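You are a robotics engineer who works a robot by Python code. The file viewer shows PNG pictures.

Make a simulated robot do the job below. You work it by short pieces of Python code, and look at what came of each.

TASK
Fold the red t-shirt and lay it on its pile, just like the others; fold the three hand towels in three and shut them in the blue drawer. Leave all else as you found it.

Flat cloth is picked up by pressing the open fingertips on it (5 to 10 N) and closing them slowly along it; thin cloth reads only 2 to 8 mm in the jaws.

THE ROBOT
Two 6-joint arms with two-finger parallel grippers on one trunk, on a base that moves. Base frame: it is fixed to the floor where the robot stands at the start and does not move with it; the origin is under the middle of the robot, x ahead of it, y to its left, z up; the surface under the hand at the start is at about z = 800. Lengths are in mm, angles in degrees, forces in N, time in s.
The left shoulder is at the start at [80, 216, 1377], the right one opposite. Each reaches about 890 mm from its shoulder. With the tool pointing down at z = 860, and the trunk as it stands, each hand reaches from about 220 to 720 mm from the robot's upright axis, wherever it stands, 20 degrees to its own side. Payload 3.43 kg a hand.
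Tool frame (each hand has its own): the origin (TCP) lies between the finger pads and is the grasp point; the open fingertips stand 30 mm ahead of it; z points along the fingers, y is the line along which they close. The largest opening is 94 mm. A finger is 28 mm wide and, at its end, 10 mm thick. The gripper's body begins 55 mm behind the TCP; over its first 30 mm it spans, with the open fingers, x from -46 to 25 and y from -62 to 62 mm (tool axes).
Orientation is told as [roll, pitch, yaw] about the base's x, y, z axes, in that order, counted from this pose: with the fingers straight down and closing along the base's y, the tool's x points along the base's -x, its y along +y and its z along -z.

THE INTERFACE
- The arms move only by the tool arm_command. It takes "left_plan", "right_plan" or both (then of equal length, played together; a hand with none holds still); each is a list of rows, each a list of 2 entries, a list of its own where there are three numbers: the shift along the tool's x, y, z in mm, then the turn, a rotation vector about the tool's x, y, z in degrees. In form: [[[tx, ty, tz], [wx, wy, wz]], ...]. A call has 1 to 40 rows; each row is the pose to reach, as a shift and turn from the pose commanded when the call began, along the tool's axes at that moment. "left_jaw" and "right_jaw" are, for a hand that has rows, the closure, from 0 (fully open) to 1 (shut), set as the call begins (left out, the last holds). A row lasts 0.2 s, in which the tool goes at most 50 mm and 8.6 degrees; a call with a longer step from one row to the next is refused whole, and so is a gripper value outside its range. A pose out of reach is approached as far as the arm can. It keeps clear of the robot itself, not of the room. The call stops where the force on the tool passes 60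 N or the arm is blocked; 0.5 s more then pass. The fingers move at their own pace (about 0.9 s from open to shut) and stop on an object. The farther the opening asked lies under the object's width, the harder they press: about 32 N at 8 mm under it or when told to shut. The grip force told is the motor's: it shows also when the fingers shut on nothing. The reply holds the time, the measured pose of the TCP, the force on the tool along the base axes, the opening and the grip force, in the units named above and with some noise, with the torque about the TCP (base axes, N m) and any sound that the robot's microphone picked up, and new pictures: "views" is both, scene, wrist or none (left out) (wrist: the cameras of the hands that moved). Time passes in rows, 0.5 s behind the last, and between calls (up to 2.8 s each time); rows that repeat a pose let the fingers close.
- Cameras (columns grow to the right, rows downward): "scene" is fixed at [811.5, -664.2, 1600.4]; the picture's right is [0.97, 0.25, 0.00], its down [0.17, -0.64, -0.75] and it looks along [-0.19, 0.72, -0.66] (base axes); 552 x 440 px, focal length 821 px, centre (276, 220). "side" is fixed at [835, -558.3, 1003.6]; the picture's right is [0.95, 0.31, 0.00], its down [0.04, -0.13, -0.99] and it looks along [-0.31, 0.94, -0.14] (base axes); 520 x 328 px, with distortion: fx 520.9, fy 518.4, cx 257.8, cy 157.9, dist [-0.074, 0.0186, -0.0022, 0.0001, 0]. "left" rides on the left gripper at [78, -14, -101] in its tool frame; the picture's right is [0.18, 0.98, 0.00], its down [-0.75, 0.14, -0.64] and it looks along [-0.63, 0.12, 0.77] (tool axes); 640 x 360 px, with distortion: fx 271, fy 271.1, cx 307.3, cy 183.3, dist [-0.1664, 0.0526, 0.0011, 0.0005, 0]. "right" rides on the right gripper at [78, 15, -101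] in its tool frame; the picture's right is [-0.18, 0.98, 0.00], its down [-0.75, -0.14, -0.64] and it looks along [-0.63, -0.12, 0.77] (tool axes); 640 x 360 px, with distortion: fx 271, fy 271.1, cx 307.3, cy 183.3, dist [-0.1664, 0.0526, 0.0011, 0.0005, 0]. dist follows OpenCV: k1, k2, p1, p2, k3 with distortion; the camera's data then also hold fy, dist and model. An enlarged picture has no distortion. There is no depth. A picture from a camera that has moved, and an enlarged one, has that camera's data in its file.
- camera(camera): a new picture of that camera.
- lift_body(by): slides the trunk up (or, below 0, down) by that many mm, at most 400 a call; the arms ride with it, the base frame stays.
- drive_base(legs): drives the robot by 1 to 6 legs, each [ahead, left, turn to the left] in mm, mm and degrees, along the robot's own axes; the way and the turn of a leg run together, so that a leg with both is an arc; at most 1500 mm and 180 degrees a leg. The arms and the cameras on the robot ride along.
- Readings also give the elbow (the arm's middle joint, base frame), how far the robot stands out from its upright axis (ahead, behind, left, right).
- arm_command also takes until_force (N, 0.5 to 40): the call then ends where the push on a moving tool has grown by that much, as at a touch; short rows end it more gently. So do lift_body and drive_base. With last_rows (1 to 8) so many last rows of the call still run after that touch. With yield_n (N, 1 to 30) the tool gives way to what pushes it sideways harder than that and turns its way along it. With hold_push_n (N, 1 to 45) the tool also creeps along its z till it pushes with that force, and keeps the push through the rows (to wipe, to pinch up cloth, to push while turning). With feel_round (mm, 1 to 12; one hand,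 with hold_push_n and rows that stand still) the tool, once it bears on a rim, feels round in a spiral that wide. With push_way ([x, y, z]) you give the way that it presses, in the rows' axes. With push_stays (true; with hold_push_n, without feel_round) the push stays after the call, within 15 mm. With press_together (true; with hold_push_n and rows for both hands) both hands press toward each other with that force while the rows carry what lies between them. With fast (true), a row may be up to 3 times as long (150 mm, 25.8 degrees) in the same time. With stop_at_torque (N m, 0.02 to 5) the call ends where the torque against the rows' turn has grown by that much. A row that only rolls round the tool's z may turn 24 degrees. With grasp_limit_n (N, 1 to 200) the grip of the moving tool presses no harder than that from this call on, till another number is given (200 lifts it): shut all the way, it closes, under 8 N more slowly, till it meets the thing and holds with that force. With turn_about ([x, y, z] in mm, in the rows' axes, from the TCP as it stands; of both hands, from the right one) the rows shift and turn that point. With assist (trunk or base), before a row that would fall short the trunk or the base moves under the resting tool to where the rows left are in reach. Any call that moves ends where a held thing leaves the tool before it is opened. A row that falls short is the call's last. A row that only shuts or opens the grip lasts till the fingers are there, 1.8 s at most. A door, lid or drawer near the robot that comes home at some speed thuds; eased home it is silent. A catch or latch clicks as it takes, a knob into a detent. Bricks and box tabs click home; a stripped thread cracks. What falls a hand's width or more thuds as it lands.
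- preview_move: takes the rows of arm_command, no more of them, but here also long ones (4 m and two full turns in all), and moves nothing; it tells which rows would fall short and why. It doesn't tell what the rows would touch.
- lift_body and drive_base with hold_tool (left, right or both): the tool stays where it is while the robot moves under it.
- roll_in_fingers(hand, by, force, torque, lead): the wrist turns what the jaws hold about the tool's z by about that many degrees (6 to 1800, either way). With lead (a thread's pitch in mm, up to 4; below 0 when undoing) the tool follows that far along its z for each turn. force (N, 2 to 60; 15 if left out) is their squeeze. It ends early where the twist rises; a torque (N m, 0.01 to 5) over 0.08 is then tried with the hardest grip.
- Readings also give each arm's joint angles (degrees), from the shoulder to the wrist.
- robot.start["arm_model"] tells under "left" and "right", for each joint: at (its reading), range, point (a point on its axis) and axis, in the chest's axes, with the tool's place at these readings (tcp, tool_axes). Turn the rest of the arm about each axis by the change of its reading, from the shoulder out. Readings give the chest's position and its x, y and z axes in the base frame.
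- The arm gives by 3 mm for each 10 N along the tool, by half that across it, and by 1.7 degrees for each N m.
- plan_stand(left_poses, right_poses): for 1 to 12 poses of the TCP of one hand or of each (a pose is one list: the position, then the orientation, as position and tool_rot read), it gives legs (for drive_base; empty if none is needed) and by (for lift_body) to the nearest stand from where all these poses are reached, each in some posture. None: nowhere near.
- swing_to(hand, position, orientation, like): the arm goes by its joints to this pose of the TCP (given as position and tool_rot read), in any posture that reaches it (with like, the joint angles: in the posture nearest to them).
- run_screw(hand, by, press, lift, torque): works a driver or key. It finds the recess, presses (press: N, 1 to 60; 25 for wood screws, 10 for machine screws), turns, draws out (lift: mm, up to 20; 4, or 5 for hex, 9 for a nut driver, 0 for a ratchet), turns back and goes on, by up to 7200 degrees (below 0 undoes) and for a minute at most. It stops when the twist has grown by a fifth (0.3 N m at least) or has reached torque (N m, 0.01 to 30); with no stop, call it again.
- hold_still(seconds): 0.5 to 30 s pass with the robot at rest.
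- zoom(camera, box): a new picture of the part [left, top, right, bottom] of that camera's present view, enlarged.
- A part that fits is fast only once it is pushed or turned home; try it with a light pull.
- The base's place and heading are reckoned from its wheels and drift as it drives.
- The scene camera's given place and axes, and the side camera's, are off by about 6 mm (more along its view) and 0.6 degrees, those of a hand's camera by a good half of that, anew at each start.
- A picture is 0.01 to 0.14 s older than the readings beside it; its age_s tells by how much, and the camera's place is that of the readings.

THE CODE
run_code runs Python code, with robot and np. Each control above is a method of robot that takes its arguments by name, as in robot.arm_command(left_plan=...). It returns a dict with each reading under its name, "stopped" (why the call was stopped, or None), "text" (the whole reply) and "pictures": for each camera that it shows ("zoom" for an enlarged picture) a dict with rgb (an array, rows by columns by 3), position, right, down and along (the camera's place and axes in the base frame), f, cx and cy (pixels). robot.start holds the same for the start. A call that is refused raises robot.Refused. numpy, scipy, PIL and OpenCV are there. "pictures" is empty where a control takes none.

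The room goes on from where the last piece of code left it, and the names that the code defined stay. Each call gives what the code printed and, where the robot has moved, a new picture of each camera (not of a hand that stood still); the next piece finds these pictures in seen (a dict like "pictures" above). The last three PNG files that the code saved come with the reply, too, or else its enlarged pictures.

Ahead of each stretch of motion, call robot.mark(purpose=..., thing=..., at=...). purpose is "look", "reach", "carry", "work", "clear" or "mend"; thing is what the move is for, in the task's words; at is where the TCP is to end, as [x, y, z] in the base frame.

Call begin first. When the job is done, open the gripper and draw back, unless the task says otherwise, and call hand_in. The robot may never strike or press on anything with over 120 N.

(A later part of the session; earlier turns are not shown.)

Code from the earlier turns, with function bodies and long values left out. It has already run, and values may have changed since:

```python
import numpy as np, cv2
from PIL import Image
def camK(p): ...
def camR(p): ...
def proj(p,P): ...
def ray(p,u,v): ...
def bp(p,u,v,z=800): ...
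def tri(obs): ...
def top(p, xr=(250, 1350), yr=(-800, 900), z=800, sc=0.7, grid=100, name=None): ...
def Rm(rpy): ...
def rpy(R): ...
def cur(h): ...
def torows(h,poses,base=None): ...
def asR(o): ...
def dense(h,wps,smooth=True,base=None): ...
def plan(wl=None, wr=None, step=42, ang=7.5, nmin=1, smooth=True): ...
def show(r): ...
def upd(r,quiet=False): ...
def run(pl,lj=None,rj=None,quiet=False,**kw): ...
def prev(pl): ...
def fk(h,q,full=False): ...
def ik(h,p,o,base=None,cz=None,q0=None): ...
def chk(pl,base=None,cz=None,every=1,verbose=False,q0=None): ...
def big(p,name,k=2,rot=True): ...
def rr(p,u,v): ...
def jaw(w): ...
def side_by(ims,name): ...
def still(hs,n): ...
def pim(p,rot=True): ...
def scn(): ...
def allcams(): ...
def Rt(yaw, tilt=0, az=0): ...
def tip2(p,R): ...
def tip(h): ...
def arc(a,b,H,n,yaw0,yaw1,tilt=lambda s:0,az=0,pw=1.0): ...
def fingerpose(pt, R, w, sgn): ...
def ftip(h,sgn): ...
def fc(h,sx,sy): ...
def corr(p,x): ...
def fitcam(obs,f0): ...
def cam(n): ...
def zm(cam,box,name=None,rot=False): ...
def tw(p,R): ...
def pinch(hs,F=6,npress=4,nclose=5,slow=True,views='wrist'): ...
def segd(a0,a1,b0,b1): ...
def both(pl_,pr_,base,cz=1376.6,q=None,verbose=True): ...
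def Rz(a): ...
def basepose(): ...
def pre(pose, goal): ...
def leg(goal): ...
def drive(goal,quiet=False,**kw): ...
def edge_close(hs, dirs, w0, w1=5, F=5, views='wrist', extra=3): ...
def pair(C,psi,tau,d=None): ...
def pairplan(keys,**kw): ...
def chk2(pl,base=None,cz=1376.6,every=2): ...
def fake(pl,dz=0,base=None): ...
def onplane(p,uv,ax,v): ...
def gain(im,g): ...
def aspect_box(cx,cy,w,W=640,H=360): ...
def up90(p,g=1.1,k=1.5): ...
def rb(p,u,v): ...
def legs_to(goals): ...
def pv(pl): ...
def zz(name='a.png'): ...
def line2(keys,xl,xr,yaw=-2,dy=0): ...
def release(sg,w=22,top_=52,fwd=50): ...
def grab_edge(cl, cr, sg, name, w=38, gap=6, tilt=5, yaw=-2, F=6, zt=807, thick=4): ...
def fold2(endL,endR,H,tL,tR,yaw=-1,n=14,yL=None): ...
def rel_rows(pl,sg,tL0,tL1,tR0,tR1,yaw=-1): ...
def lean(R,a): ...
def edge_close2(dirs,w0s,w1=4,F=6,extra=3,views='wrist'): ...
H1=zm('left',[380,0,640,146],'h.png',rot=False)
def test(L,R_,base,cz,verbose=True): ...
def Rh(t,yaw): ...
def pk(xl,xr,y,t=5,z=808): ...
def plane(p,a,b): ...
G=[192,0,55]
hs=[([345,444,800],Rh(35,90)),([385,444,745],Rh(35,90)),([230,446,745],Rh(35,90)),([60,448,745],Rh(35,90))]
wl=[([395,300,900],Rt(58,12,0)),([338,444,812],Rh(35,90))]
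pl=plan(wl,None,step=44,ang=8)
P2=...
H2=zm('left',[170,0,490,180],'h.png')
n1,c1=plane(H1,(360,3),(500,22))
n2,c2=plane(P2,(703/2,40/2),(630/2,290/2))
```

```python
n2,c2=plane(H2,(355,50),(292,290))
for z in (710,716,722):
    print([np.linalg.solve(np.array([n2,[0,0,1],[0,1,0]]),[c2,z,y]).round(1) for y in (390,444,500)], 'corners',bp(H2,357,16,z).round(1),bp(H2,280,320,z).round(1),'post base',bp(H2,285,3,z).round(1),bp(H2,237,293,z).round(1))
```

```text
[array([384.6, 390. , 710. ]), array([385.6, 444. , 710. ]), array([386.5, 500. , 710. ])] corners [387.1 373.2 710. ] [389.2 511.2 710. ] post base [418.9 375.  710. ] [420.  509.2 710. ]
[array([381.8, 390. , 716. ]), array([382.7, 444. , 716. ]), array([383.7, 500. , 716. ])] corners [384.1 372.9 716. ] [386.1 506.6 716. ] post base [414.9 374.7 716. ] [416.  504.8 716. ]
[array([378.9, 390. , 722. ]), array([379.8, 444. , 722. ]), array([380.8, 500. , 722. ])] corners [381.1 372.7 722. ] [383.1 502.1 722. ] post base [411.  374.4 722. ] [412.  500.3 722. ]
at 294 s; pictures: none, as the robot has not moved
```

```python
Rg=Rh(35,89); zt=Rg[:,2]; bar=np.array([382.7,440,716])
wl=[tw(bar-zt*25,Rg),tw(bar+zt*14,Rg)]
pl=plan(wl,None,step=22)
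if pv(pl):
    robot.mark(purpose='reach',thing='blue drawer handle',at=list(wl[-1][0]))
    r=run(pl,lj=jaw(26),views='wrist')
    zm('left',[200,50,440,185],'h.png')
```

```text
t=295.3 stopped=None
 left: p=[373.7, 439.5, 729.1] o=[-35.0, -0.6, 89.0] F=[0.2, 0.1, 2.4] w=25.8 g=0.1 q=[-2.5, 3.2, 0.0, 58.4, 39.4, -46.1, 12.0] el=[98.0, 231.0, 1081.0]
 right: p=[622.3, 249.1, 904.6] o=[3.1, 0.3, 28.9] F=[0.6, 0.0, 0.8] w=27.9 g=0.0 q=[0.5, 1.8, 0.0, 100.3, 3.0, -101.0, 26.5] el=[445.0, -21.0, 1080.0]
 base=[193.9, -4.1, 55.1] chest=[195.1, -2.6, 1440.4] {"left joints allow a turn about the tool's z of": [180.0, -160.0]}
at 295 s; pictures: scene, left, side, h.png
```

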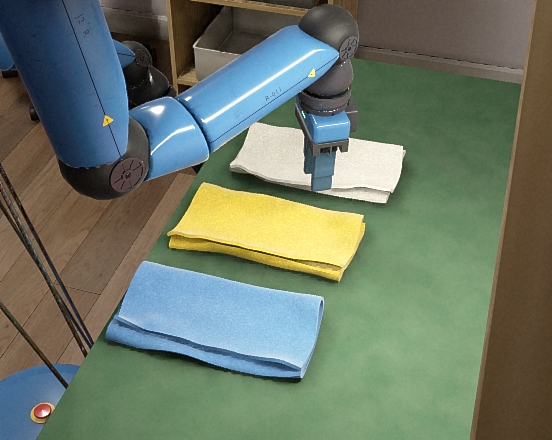

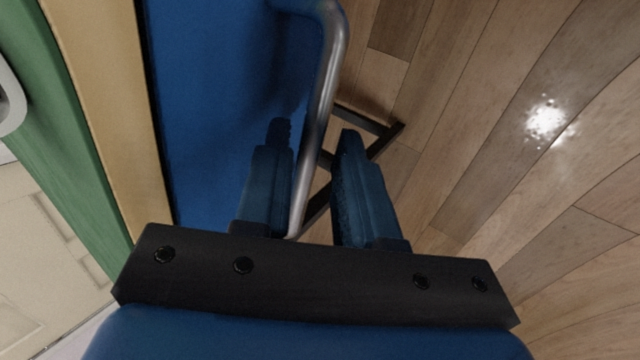

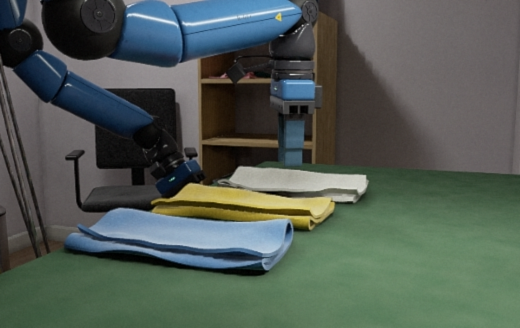

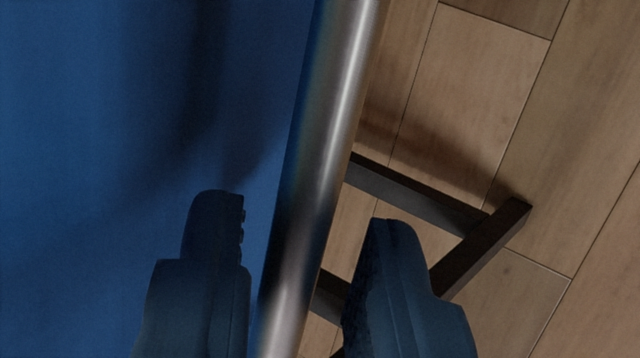

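```python
robot.mark(purpose='work',thing='pull the blue drawer open',at=[175,443,729])
r=run(still(['left'],1),lj=1,grasp_limit_n=200,quiet=True); print(r['left_width'],r['left_grip_force'],r['left_wrist_force'])
p0,R=cur('left'); dd=np.array([-1,0.017,0])
pl={'left':[(p0+dd*s,R) for s in (6,18,38,62,88,114,140,164,184,200)]}
r=run(pl,yield_n=8,views='both'); print(r['text'][:300])
```

```text
11.7 32.2 [5.5, -3.9, 3.5]
t=298.8 stopped=None
 left: p=[177.2, 444.5, 730.3] o=[-35.8, -0.2, 89.1] F=[14.7, 4.3, 1.3] w=11.7 g=31.6 q=[36.1, -6.5, 0.0, 69.0, 38.8, -69.1, -18.9] el=[63.0, 181.0, 1076.0]
 right: p=[623.0, 249.2, 904.2] o=[3.2, 0.4, 28.9] F=[0.1, 0.0, 0.5] w=27.9 g=0.1 q=[0.5, 1.8, 0.0, 100.3, 3.0, -101.0, 26.5] el=[445.0, -21.0, 1080.0]
 base=[193.9, -4.1, 55.1] chest=[196.2, -2.4, 1440.5] {"left joints allow a turn about the tool's z of": [150.0, -190.0]}
clock: 298.8
left_position: [177.2, 444.5, 730.3]
left_tool_rot: [-35.8, -0.2, 89.1]
left_wrist_force: [14.7, 4.3, 1.3]
left_torque: [-0.16, -0.32, 0.04]
left_width: 11.7
left_grip_force: 31.6
left_joint angles: [36.1, -6.5, 0.0, 69.0, 38.8, -69.1, -18.9]
left_elbow: [63.0, 181.0, 1076.0]
right_posi
at 299 s; pictures: scene, left, side
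```

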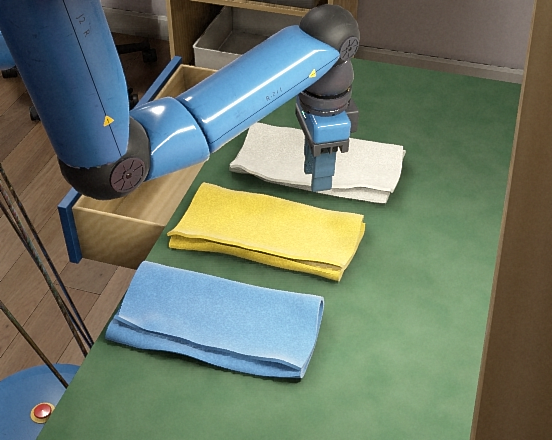

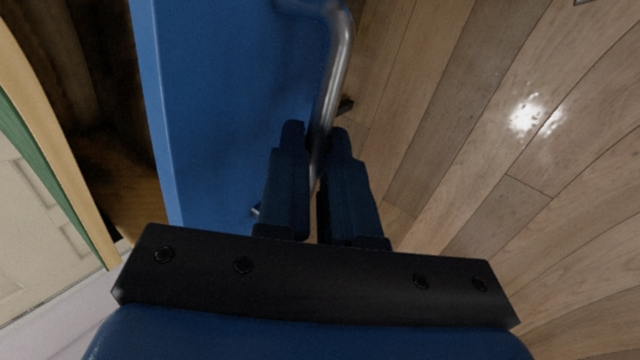

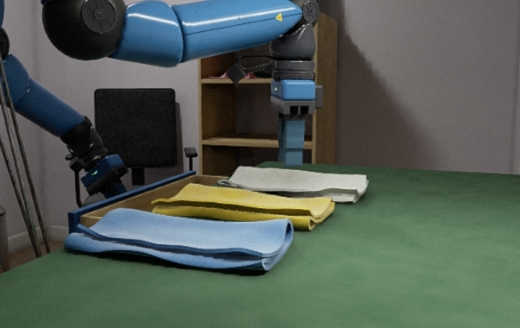

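```python
p0,R=cur('left')
pl={'left':[(p0+dd*s,R) for s in np.linspace(15,150,10)]}
print(pv(pl))
robot.mark(purpose='work',thing='pull the blue drawer open',at=list(pl['left'][-1][0]))
r=run(pl,until_force=14,yield_n=8,views='both')
```

```text
True
t=305.2 stopped=None
 left: p=[27.4, 448.3, 730.4] o=[-35.7, -0.6, 89.3] F=[13.9, 9.1, -1.9] w=11.7 g=31.9 q=[65.5, 0.7, 0.0, 61.4, 30.4, -83.3, -41.2] el=[42.0, 221.1, 1079.0]
 right: p=[623.0, 249.9, 903.9] o=[3.1, 0.4, 28.9] F=[-0.1, -0.2, 0.5] w=27.9 g=0.0 q=[0.5, 1.8, 0.0, 100.3, 3.0, -101.0, 26.5] el=[445.0, -21.0, 1080.0]
 base=[193.9, -4.1, 55.1] chest=[196.3, -1.2, 1440.4] {"left joints allow a turn about the tool's z of": [130.0, -210.0]}
at 305 s; pictures: scene, left, side
```

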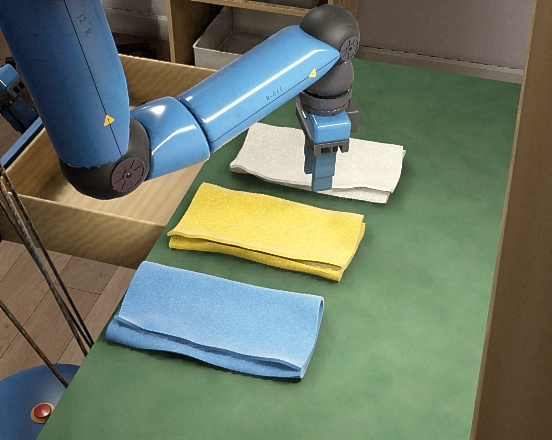

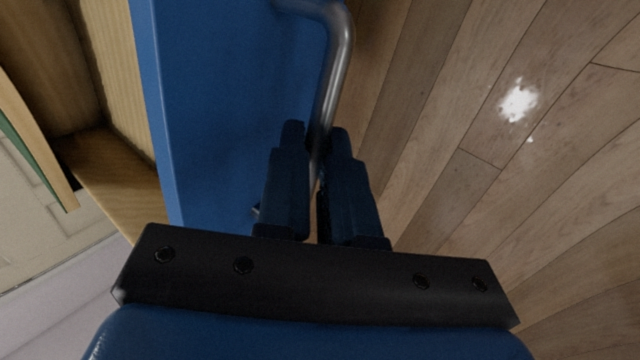

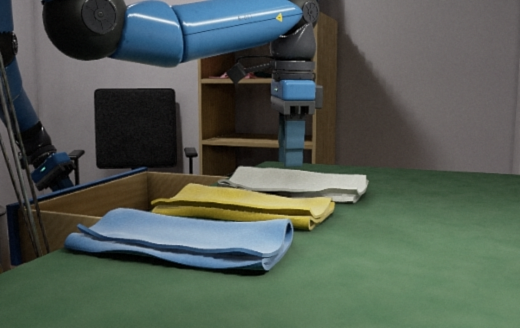

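```python
p0,R=cur('left'); zt=R[:,2]
wl=[(p0-zt*45,R),(np.array([10,446,835.]),Rt(80,26,0)),(np.array([90,435,900.]),Rt(52,10,0)),(np.array([200,415,925.]),Rt(25,0,0))]
pl=plan(wl,None,step=42,ang=8)
pl={'left':[(p0,R),(p0,R)]+pl['left']}
if pv(pl):
    robot.mark(purpose='clear',thing='blue drawer handle',at=list(wl[-1][0]))
    r=run(pl,lj=jaw(30),views='both')
    P3=cam('left'); pim(P3,False).resize((1280,720),Image.LANCZOS).save('h.png')
    zm('scene',[0,40,276,260],'s.png')
```

```text
left hand would fall short: row 8, 9, 10, 11, 12, 13 (row 8: the arm would meet the robot's body; short by 27.0 mm and 8.0 degrees; another posture of the arm reaches the last pose; with assist the robot looks for a place from which the rows are in reach)
at 305 s; pictures: scene, side
```

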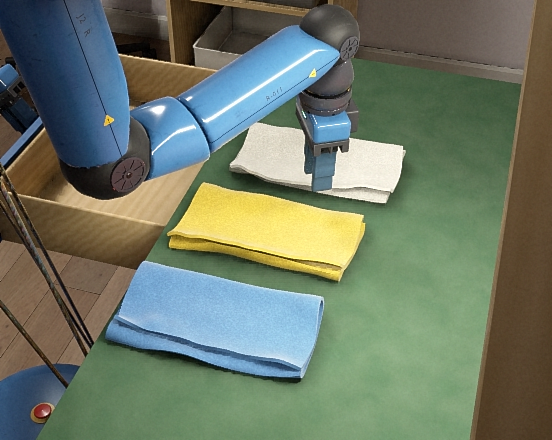

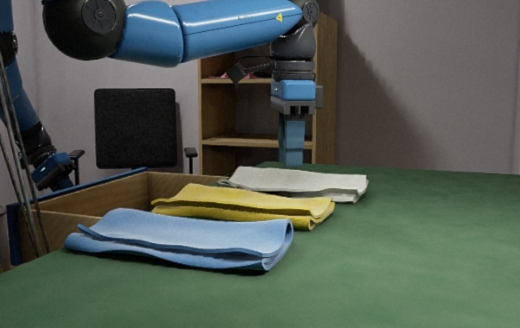

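```python
wl=[(p0-zt*45,R),(np.array([15,475,830.]),Rt(80,22,0)),(np.array([100,495,885.]),Rt(55,6,0)),(np.array([215,465,915.]),Rt(28,0,0))]
pl=plan(wl,None,step=42,ang=8)
pl={'left':[(p0,R),(p0,R)]+pl['left']}
if pv(pl):
    robot.mark(purpose='clear',thing='blue drawer handle',at=list(wl[-1][0]))
    r=run(pl,lj=jaw(30),views='both')
    P3=cam('left'); pim(P3,False).resize((1280,720),Image.LANCZOS).save('h.png')
    zm('scene',[0,40,276,260],'s.png')
```

```text
t=309.5 stopped=None
 left: p=[213.1, 460.1, 914.5] o=[0.1, 0.5, 27.4] F=[-0.3, 0.1, 0.7] w=29.8 g=0.0 q=[5.7, -6.2, 0.0, 110.7, -0.4, -104.8, -33.8] el=[62.0, 183.0, 1076.0]
 right: p=[621.9, 248.9, 904.9] o=[3.1, 0.3, 28.9] F=[-0.4, -0.1, 1.3] w=27.9 g=0.1 q=[0.5, 1.8, 0.0, 100.3, 3.0, -101.0, 26.5] el=[445.0, -21.0, 1080.0]
 base=[193.9, -4.1, 55.1] chest=[194.4, -2.9, 1440.4] {"left joints allow a turn about the tool's z of": [130.0, -200.0]}
at 310 s; pictures: scene, left, side, h.png, s.png
```

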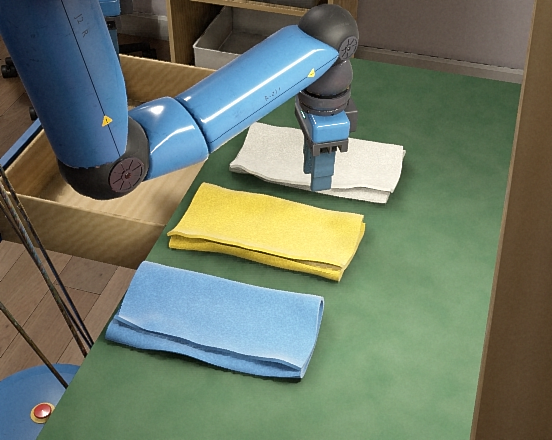

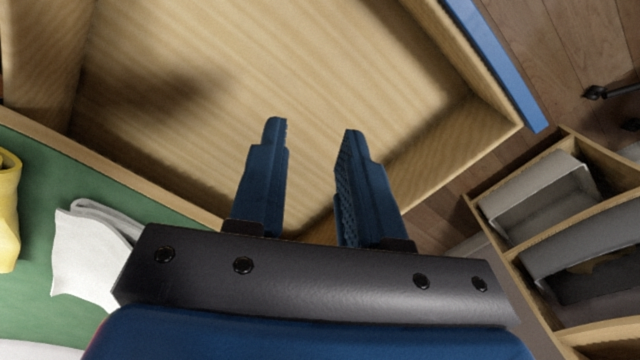

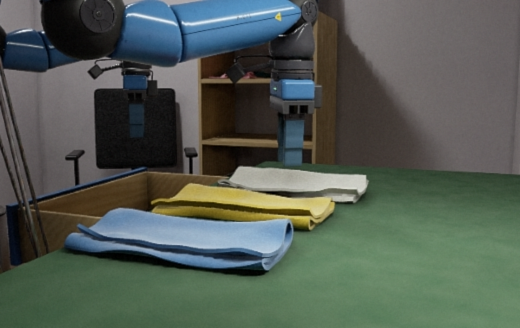

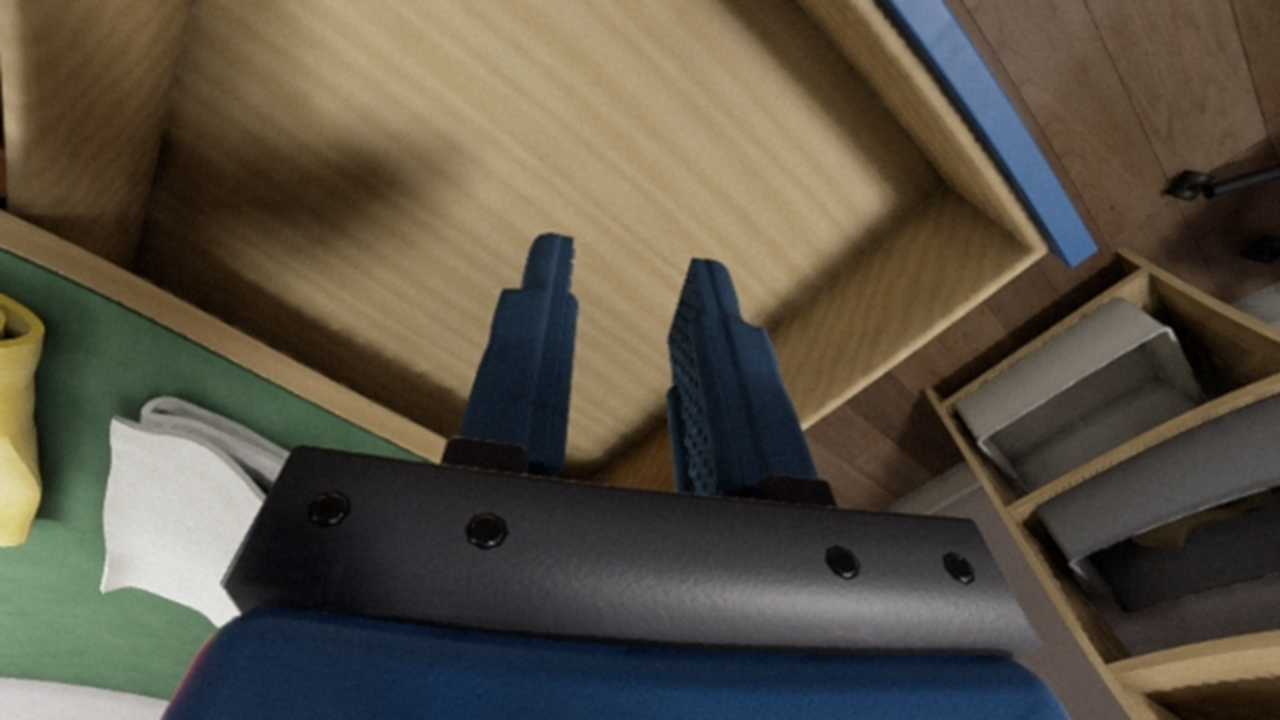

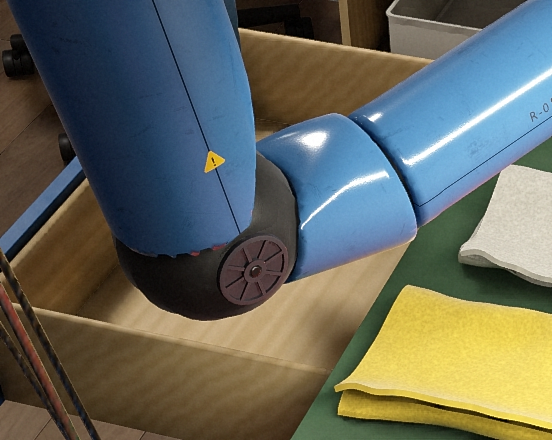

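```python
f2=lambda u,v:(u/2,v/2)
print('blue front corner top',[bp(P3,*f2(*uv),772).round() for uv in ((1098,252),(1072,266))])
for z in (750,758,765):
    c=bp(P3,*f2(1033,250),z); print(z,'rim corner',c.round(),'rim +y',bp(P3,*f2(803,420),z).round(),'rim -y',bp(P3,*f2(18,100),z).round(), 'front rim',bp(P3,*f2(800,2),z).round())
    for zb in (650,660,670):
        print('    ',zb,'floor corner',bp(P3,*f2(947,187),zb).round(),'floor -y',bp(P3,*f2(160,150),zb).round(),'floor +y',bp(P3,*f2(600,470),zb).round())
a=top(P3,xr=(20,560),yr=(150,720),z=760,sc=1.3,grid=50); b=top(P3,xr=(20,560),yr=(150,720),z=660,sc=1.3,grid=50); side_by([a,b],'t.png')
```

```text
blue front corner top [array([ 80., 697., 772.]), array([ 94., 694., 772.])]
750 rim corner [101. 688. 750.] rim +y [280. 683. 750.] rim -y [369. 209. 750.] front rim [112. 485. 750.]
     650 floor corner [104. 686. 650.] floor -y [429. 214. 650.] floor +y [507. 672. 650.]
     660 floor corner [105. 679. 660.] floor -y [421. 220. 660.] floor +y [498. 665. 660.]
     670 floor corner [106. 671. 670.] floor -y [414. 225. 670.] floor +y [488. 658. 670.]
758 rim corner [103. 679. 758.] rim +y [276. 675. 758.] rim -y [362. 215. 758.] front rim [113. 483. 758.]
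     650 floor corner [104. 686. 650.] floor -y [429. 214. 650.] floor +y [507. 672. 650.]
     660 floor corner [105. 679. 660.] floor -y [421. 220. 660.] floor +y [498. 665. 660.]
     670 floor corner [106. 671. 670.] floor -y [414. 225. 670.] floor +y [488. 658. 670.]
765 rim corner [104. 672. 765.] rim +y [273. 668. 765.] rim -y [357. 220. 765.] front rim [114. 481. 765.]
     650 floor corner [104. 686. 650.] floor -y [429. 214. 650.] floor +y [507. 672. 650.]
     660 floor corner [105. 679. 660.] floor -y [421. 220. 660.] floor +y [498. 665. 660.]
     670 floor corner [106. 671. 670.] floor -y [414. 225. 670.] floor +y [488. 658. 670.]
at 310 s; pictures: t.png
```

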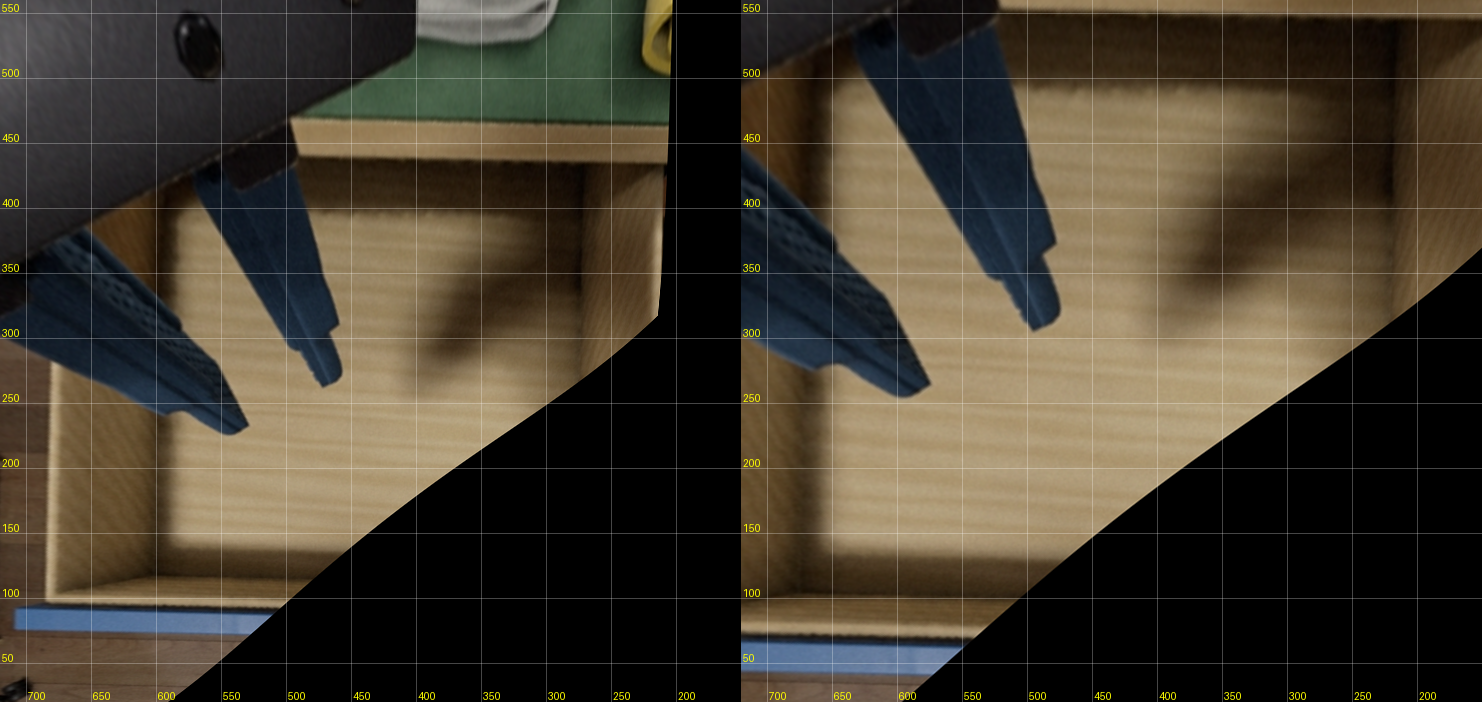

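```python
Rg=Rt(-1,12,89)
wl=[tw([370,385,885],Rt(12,4,89)),tw([498,318,866],Rg)]
wr=[tw([660,280,874],Rt(10,8,89)),tw([684,314,866],Rg)]
pl=plan(wl,wr,step=42)
chk2(pl,cz=1440.4)
if pv(pl):
    robot.mark(purpose='reach',thing='folded white hand towel',at=list(wr[-1][0]))
    r=run(pl,lj=jaw(50),rj=jaw(50))
    C=allcams()
    a=top(C['left'],xr=(420,760),yr=(220,480),z=810,sc=2.4,grid=20)
    b=top(C['right'],xr=(420,760),yr=(220,480),z=810,sc=2.4,grid=20)
    side_by([a,b],'t.png')
```

```text
0 [250. 443. 915.] err 0 0 gap 386 [  -2.   -6.  110.   -1. -104.  -30.] [   1.    3.   99.    4. -100.   30.]
2 [322. 408. 915.] err 0 0 gap 304 [ -16.   -3.  107.   -2. -103.  -23.] [  3.   5.  96.   4. -97.  37.]
4 [394. 370. 914.] err 0 0 gap 221 [ -28.    3.  101.   -5. -101.  -18.] [  4.   7.  94.   5. -93.  44.]
6 [464. 332. 903.] err 0 0 gap 142 [-40.  10.  90. -10. -97. -14.] [  4.   9.  89.   7. -90.  49.]
7 [498. 312. 895.] err 0 0 gap 108 [-44.  14.  82. -12. -94. -13.] [  4.  11.  87.   7. -88.  52.]
t=311.7 stopped=None
 left: p=[497.2, 310.8, 895.6] o=[11.9, -0.1, -1.3] F=[-0.3, -0.3, 0.3] w=49.8 g=0.1 q=[-44.4, 13.6, 0.0, 82.9, -11.6, -93.8, -13.2] el=[182.0, 208.0, 1097.0]
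 right: p=[684.6, 307.5, 895.5] o=[12.2, 0.1, -1.1] F=[-0.4, 0.6, 0.2] w=49.8 g=0.1 q=[4.7, 10.1, 0.0, 87.5, 7.6, -88.2, 52.1] el=[481.0, 17.0, 1090.0]
 base=[193.9, -4.2, 55.1] chest=[194.7, -3.1, 1440.4] {"left joints allow a turn about the tool's z of": [150.0, -180.0], "right joints allow a turn about the tool's z of": [120.0, -220.0]}
at 312 s; pictures: scene, right, left, side, t.png
```

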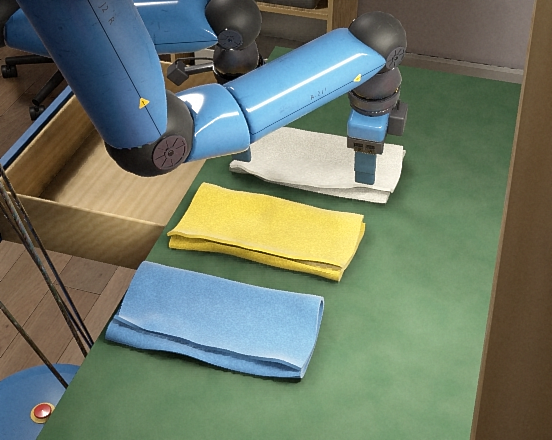

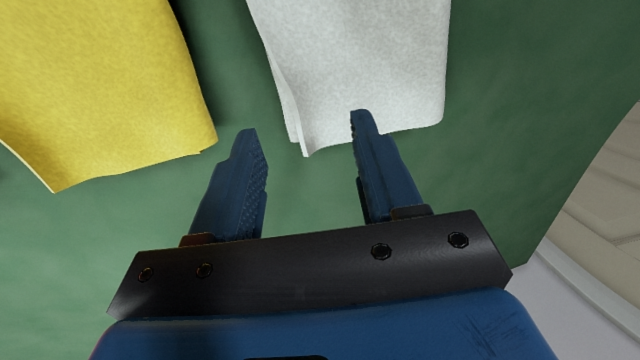

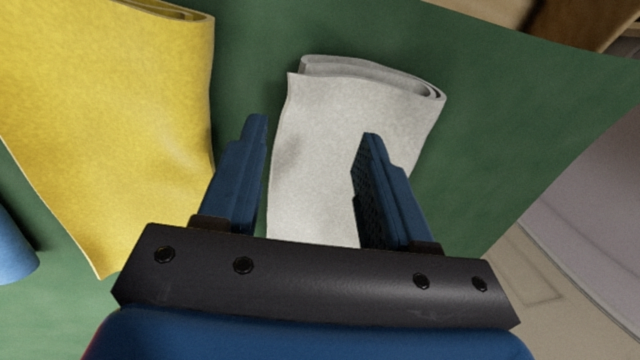

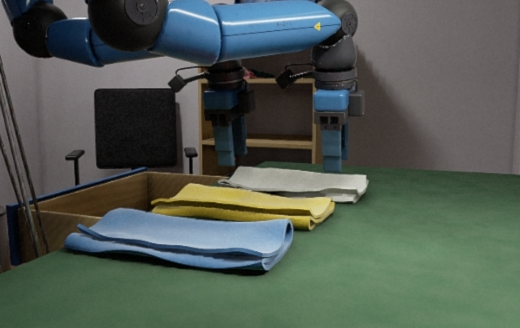

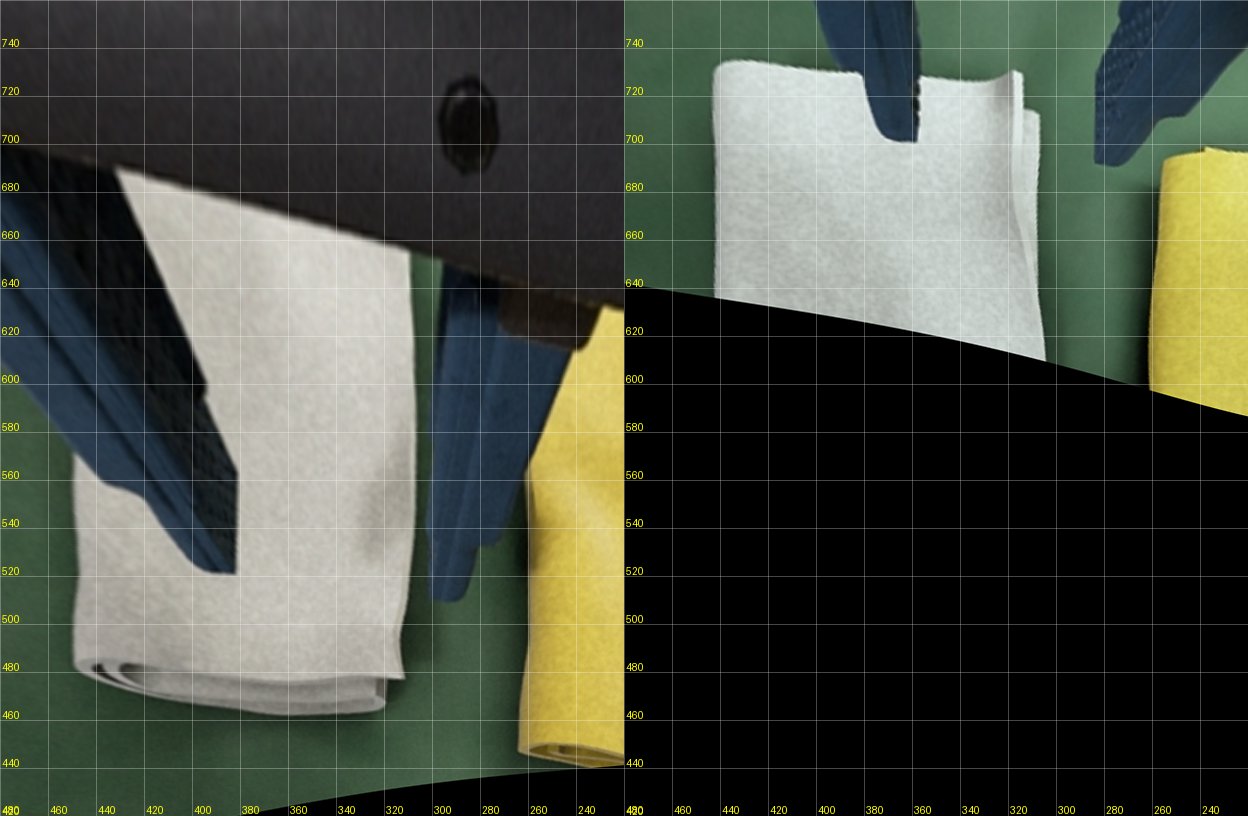

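```python
def packet_press(cl,cr,name,w=50,gap=6,tilt=12,yaw=-1,F=7):
    Rg=Rt(yaw,tilt,yaw+90); hw=w/2*np.cos(np.radians(tilt))
    W=[[tw([c[0],c[1]-gap+hw-3,835],Rg),tw([c[0],c[1]-gap+hw,811],Rg)] for c in (cl,cr)]
    pl=plan(W[0],W[1],step=18)
    if not pv(pl): return None
    robot.mark(purpose='reach',thing=name,at=list(W[1][-1][0]))
    run(pl,lj=jaw(w),rj=jaw(w),quiet=True)
    robot.mark(purpose='work',thing='pinch the '+name,at=list(W[1][-1][0]+[0,18,0]))
    r=run(still(['left','right'],6),hold_push_n=F,views='wrist'); zz(); return r
r=packet_press([500,311],[686,307],'folded white hand towel')
```

```text
t=314.5 stopped=None
 left: p=[499.9, 324.0, 836.6] o=[11.9, 0.0, -1.3] F=[-0.5, -2.7, 7.1] w=49.6 g=0.1 q=[-42.8, 15.8, 0.0, 69.1, -11.6, -82.2, -12.5] el=[194.0, 215.0, 1102.0]
 right: p=[685.9, 320.1, 836.6] o=[11.7, -0.1, -1.0] F=[0.3, 0.1, 6.2] w=49.5 g=0.0 q=[3.6, 13.1, 0.0, 72.9, 7.2, -76.7, 51.6] el=[491.0, 33.0, 1096.0]
 base=[193.8, -4.2, 55.1] chest=[193.7, -4.2, 1440.6] {"left joints allow a turn about the tool's z of": [160.0, -180.0], "right joints allow a turn about the tool's z of": [120.0, -220.0]}
at 315 s; pictures: scene, right, left, side, a.png
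```

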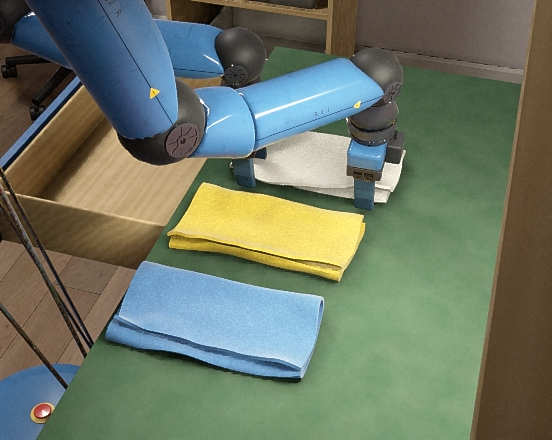

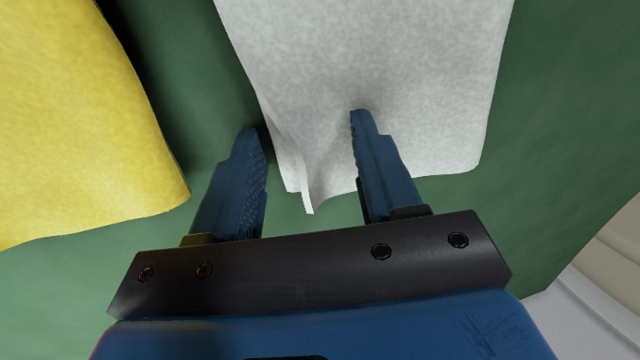

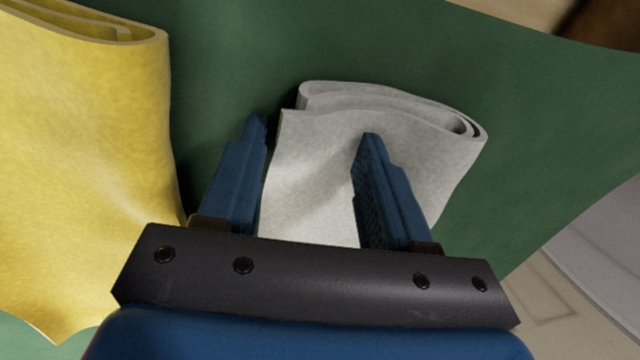

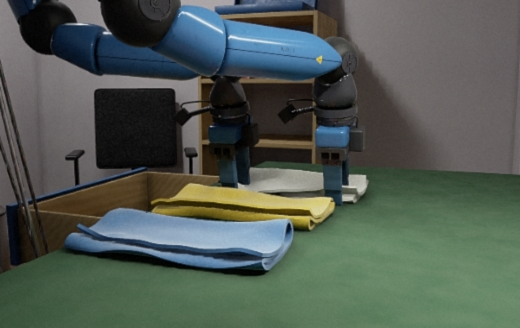

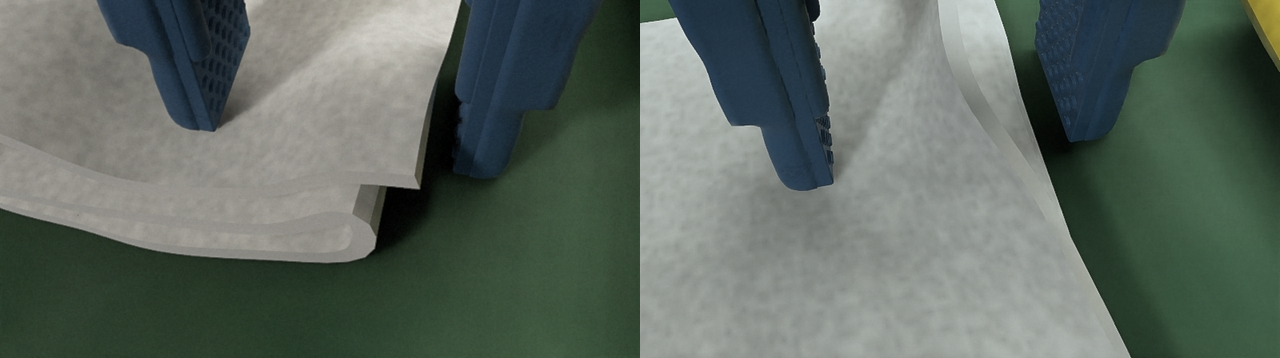

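```python
r=edge_close2({'left':cur('left')[1][:,1],'right':cur('right')[1][:,1]},{'left':50,'right':50},w1=10,F=6)
zz(); zm('side',[200,120,400,246],'s.png')
```

```text
t=316.6 stopped=None
 left: p=[500.7, 345.0, 838.6] o=[12.5, -0.2, -1.0] F=[-0.4, -1.4, 3.6] w=15.1 g=31.9 q=[-40.5, 16.6, 0.0, 68.3, -12.1, -81.4, -14.3] el=[197.0, 221.0, 1104.0]
 right: p=[685.1, 340.9, 838.2] o=[12.1, -0.1, -0.8] F=[0.8, 2.0, 3.3] w=8.7 g=26.6 q=[2.0, 15.7, 0.0, 69.5, 7.2, -75.5, 52.9] el=[497.0, 47.0, 1102.0]
 base=[193.8, -4.1, 55.1] chest=[193.8, -3.6, 1440.5] {"left joints allow a turn about the tool's z of": [150.0, -180.0], "right joints allow a turn about the tool's z of": [120.0, -220.0]}
at 317 s; pictures: scene, right, left, side, a.png, s.png
```

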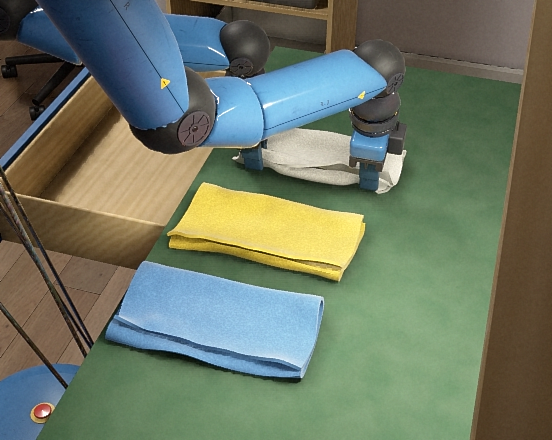

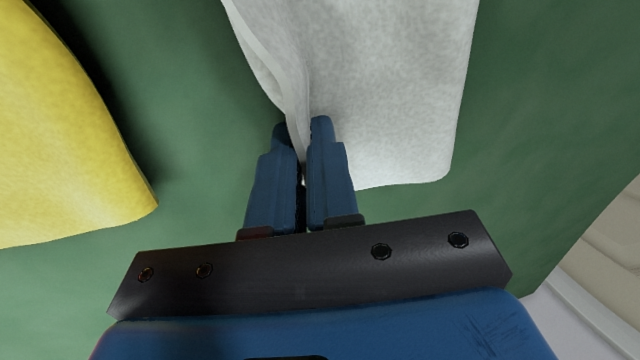

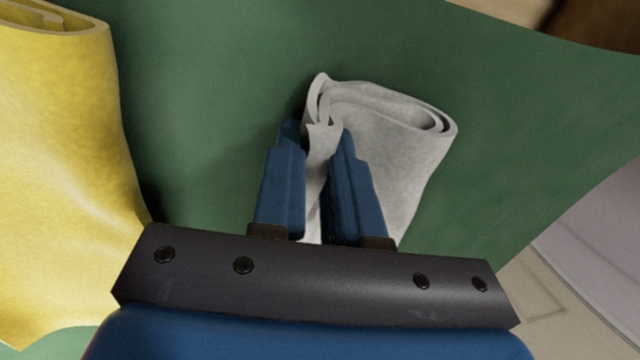

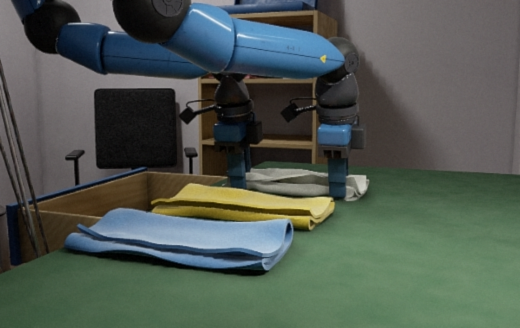

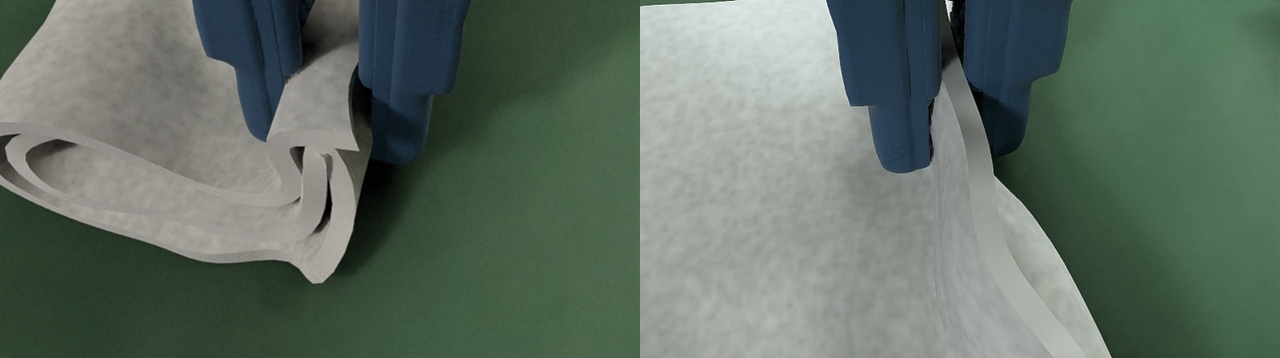

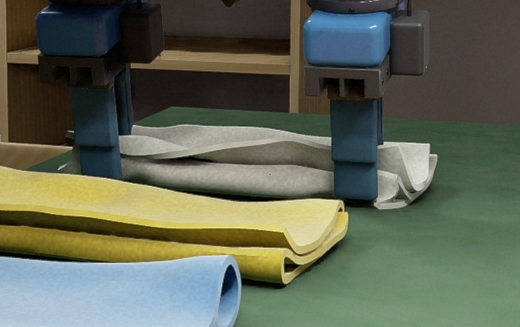

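```python
tl,tr=tip('left'),tip('right'); print(tl,tr)
Rg=Rt(-1,12,89)
wl=[tw(tl+[0,14,45],Rg),tw(tl+[0,48,112],Rt(-1,8,89))]
wr=[tw(tr+[0,14,45],Rg),tw(tr+[0,50,112],Rt(-1,8,89))]
pl=plan(wl,wr,step=22)
if pv(pl):
    robot.mark(purpose='carry',thing='folded white hand towel',at=list(wr[-1][0]))
    r=run(pl); zz(); zm('side',[180,90,400,229],'s.png')
```

```text
[500.9 351.5 809.3] [685.2 347.2 808.9]
t=319.0 stopped=None
 left: p=[500.6, 394.9, 947.9] o=[7.9, 0.1, -1.2] F=[0.0, -2.0, -0.2] w=14.6 g=31.2 q=[-32.8, 19.6, 0.0, 84.2, -7.4, -100.6, -25.3] el=[207.0, 245.0, 1112.0]
 right: p=[686.4, 393.4, 948.5] o=[7.8, -0.1, -1.3] F=[-1.4, -0.3, -2.1] w=8.2 g=25.5 q=[-2.5, 24.5, 0.0, 76.8, 4.0, -94.5, 59.6] el=[515.0, 96.0, 1126.0]
 base=[193.9, -4.1, 55.1] chest=[194.8, -2.8, 1440.4] {"left joints allow a turn about the tool's z of": [140.0, -190.0], "right joints allow a turn about the tool's z of": [110.0, -230.0]}
at 320 s; pictures: scene, right, left, side, a.png, s.png
```

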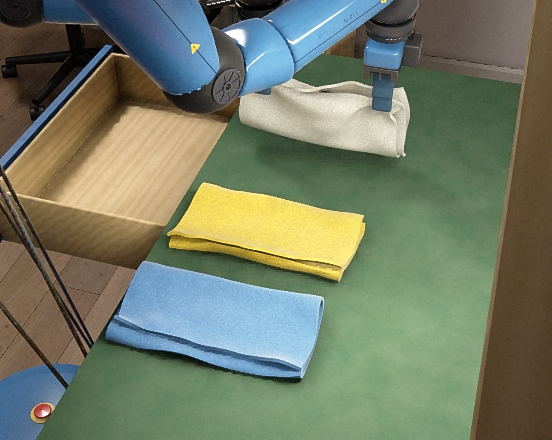

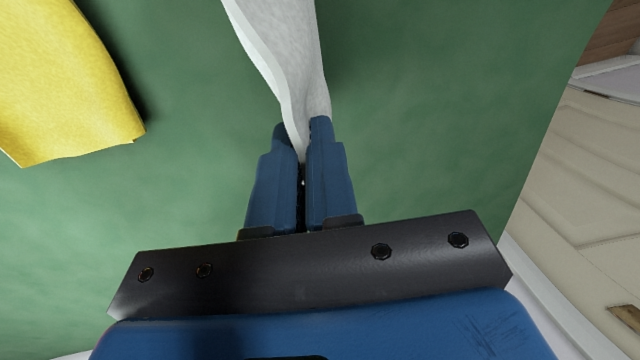

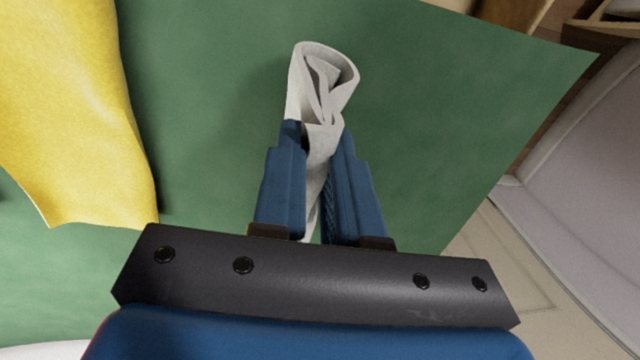

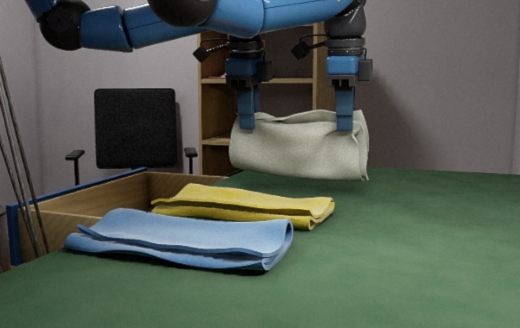

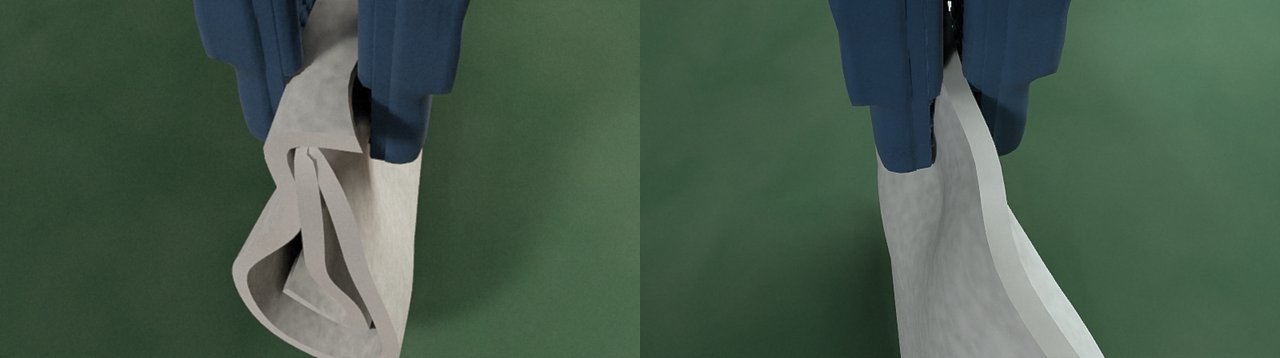

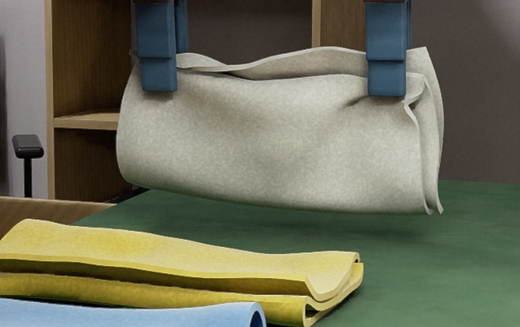

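```python
def duo(xl,sp,y,z,t,dy=-3,yaw=-1):
    R=Rt(yaw,t,yaw+90); return tw([xl,y,z],R),tw([xl+sp,y+dy,z],R)
def duos(keys,sp=185):
    P=[duo(x,sp,y,z,t) for x,y,z,t in keys]; return [p[0] for p in P],[p[1] for p in P]
k1=[(400,440,924,10),(250,500,922,16),(160,540,918,20)]
wl,wr=duos(k1); pl=plan(wl,wr,step=36)
chk2(pl,cz=1440.4); print(pv(pl))
k2=[(160,540,778,20),(160,610,778,24),(160,646,772,26),(160,645,756,26),(160,622,722,24),(160,588,690,18),(160,568,674,14)]
L_,R_=duos(k2)
q=None
for l,r_ in zip(L_,R_):
    q,el,er,d=both(l,r_,basepose().round(1).tolist(),1300,q)
print(test(L_,R_,basepose(),1300))
```

```text
0 [470. 407. 950.] err 0 0 gap 107 [ -30.   16.   90.   -8. -102.  -28.] [ -6.  24.  78.   4. -94.  63.]
2 [408. 432. 953.] err 0 0 gap 107 [ -23.    9.  100.   -8. -103.  -35.] [-14.  22.  81.   3. -94.  70.]
4 [346. 455. 953.] err 0 0 gap 107 [ -16.    2.  108.  -10. -102.  -43.] [-21.  21.  82.   3. -91.  78.]
6 [283. 479. 952.] err 0 0 gap 107 [ -7.  -3. 113. -10. -99. -51.] [-29.  22.  80.   1. -88.  85.]
8 [221. 504. 950.] err 0 0 gap 107 [  4.  -7. 117.  -9. -94. -61.] [-36.  24.  76.  -1. -83.  92.]
10 [160. 530. 946.] err 0 0 gap 107 [ 16.  -9. 117.  -6. -89. -73.] [-43.  28.  68.  -3. -77.  99.]
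10 [160. 530. 946.] err 0 0 gap 107 [ 16.  -9. 117.  -6. -89. -73.] [-43.  28.  68.  -3. -77.  99.]
True
[193.9, -4.1, 55.1] err 0 0 gap 107 [ 16.  -9.   0. 117.  -6. -89. -73.] [-43.  28.   0.  68.  -3. -77.  99.] elb [ 55. 164. 937.] [388. 140. 999.]
[193.9, -4.1, 55.1] err 0 0 gap 107 [ 19.  -1.   0. 108.  -6. -83. -75.] [-42.  41.   0.  46.  -4. -63.  99.] elb [ 71. 212. 937.] [ 383.  199. 1049.]
[193.9, -4.1, 55.1] err 0 0 gap 107 [ 20.   3.   0. 102.  -6. -79. -76.] [-42.  57.   0.  12.  -5. -43. 101.] elb [ 77. 237. 940.] [ 377.  258. 1131.]
[193.9, -4.1, 55.1] err 0 7 gap 107 [ 20.   2.   0.  99.  -6. -76. -76.] [-42.  55.   0.  12.  -5. -42. 101.] elb [ 76. 234. 940.] [ 378.  254. 1124.]
[193.9, -4.1, 55.1] err 0 8 gap 107 [ 19.  -0.   0.  97.  -6. -73. -75.] [-42.  52.   0.  12.  -5. -41. 101.] elb [ 72. 219. 938.] [ 378.  245. 1108.]
[193.9, -4.1, 55.1] err 0 11 gap 107 [ 19.  -2.   0.  94.  -5. -75. -74.] [-42.  50.   0.  12.  -4. -44. 100.] elb [ 70. 209. 937.] [ 379.  238. 1097.]
[193.9, -4.1, 55.1] err 0 14 gap 107 [ 18.  -2.   0.  93.  -4. -77. -74.] [-42.  49.   0.  12.  -3. -47. 100.] elb [ 69. 206. 937.] [ 379.  234. 1091.]
    right hand would fall short: row 4, 5, 6, 7 (row 4: the arm is stretched; short by 7.0 mm and 0.0 degrees; the last pose is in reach with the trunk moved by -250.0 mm; with assist the robot looks for a place from which the rows are in reach)
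False
at 320 s; pictures: scene, side
```

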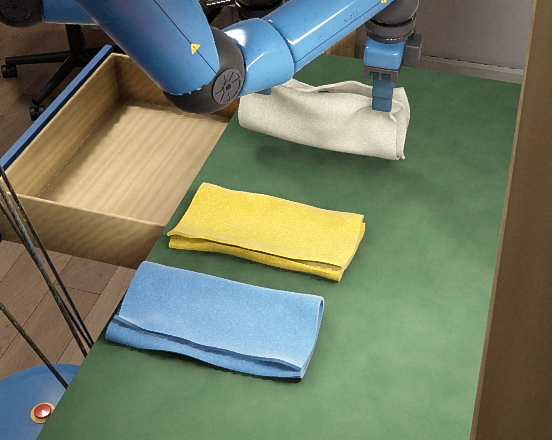

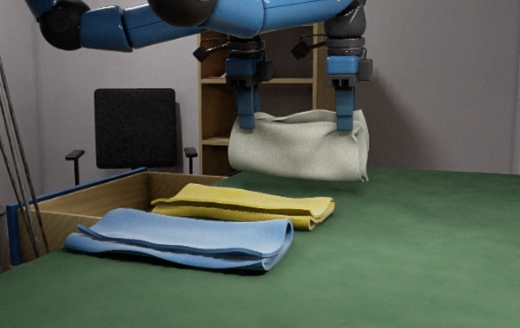

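```python
k1=[(400,440,926,10),(250,500,938,17),(160,545,948,22)]
wl,wr=duos(k1); pl=plan(wl,wr,step=36)
k2=[(160,545,780,22),(160,610,778,26),(160,646,772,28),(160,645,756,28),(160,622,722,26),(160,588,690,22),(160,568,674,20)]
L_,R_=duos(k2)
ok=test(L_,R_,basepose(),1270) and pv(pl); print(ok)
if ok:
    robot.mark(purpose='carry',thing='folded white hand towel',at=list(wr[-1][0]))
    r=run(pl)
    zm('scene',[0,0,276,220],'s.png')
```

```text
True
t=322.6 stopped=None
 left: p=[159.4, 533.1, 975.9] o=[21.7, 0.3, -0.7] F=[-0.8, -1.7, 0.2] w=14.5 g=30.4 q=[15.2, -8.8, 0.0, 121.7, -7.1, -92.3, -72.8] el=[57.0, 168.0, 1077.0]
 right: p=[344.1, 529.7, 976.8] o=[21.5, 0.0, -1.1] F=[0.0, 1.8, 1.0] w=8.0 g=24.9 q=[-43.0, 27.8, 0.0, 74.4, -3.6, -80.9, 99.3] el=[388.0, 139.0, 1137.0]
 base=[193.8, -4.1, 55.1] chest=[195.2, -2.9, 1440.4] {"left joints allow a turn about the tool's z of": [100.0, -240.0], "right joints allow a turn about the tool's z of": [70.0, -270.0]}
at 323 s; pictures: scene, right, left, side, s.png
```

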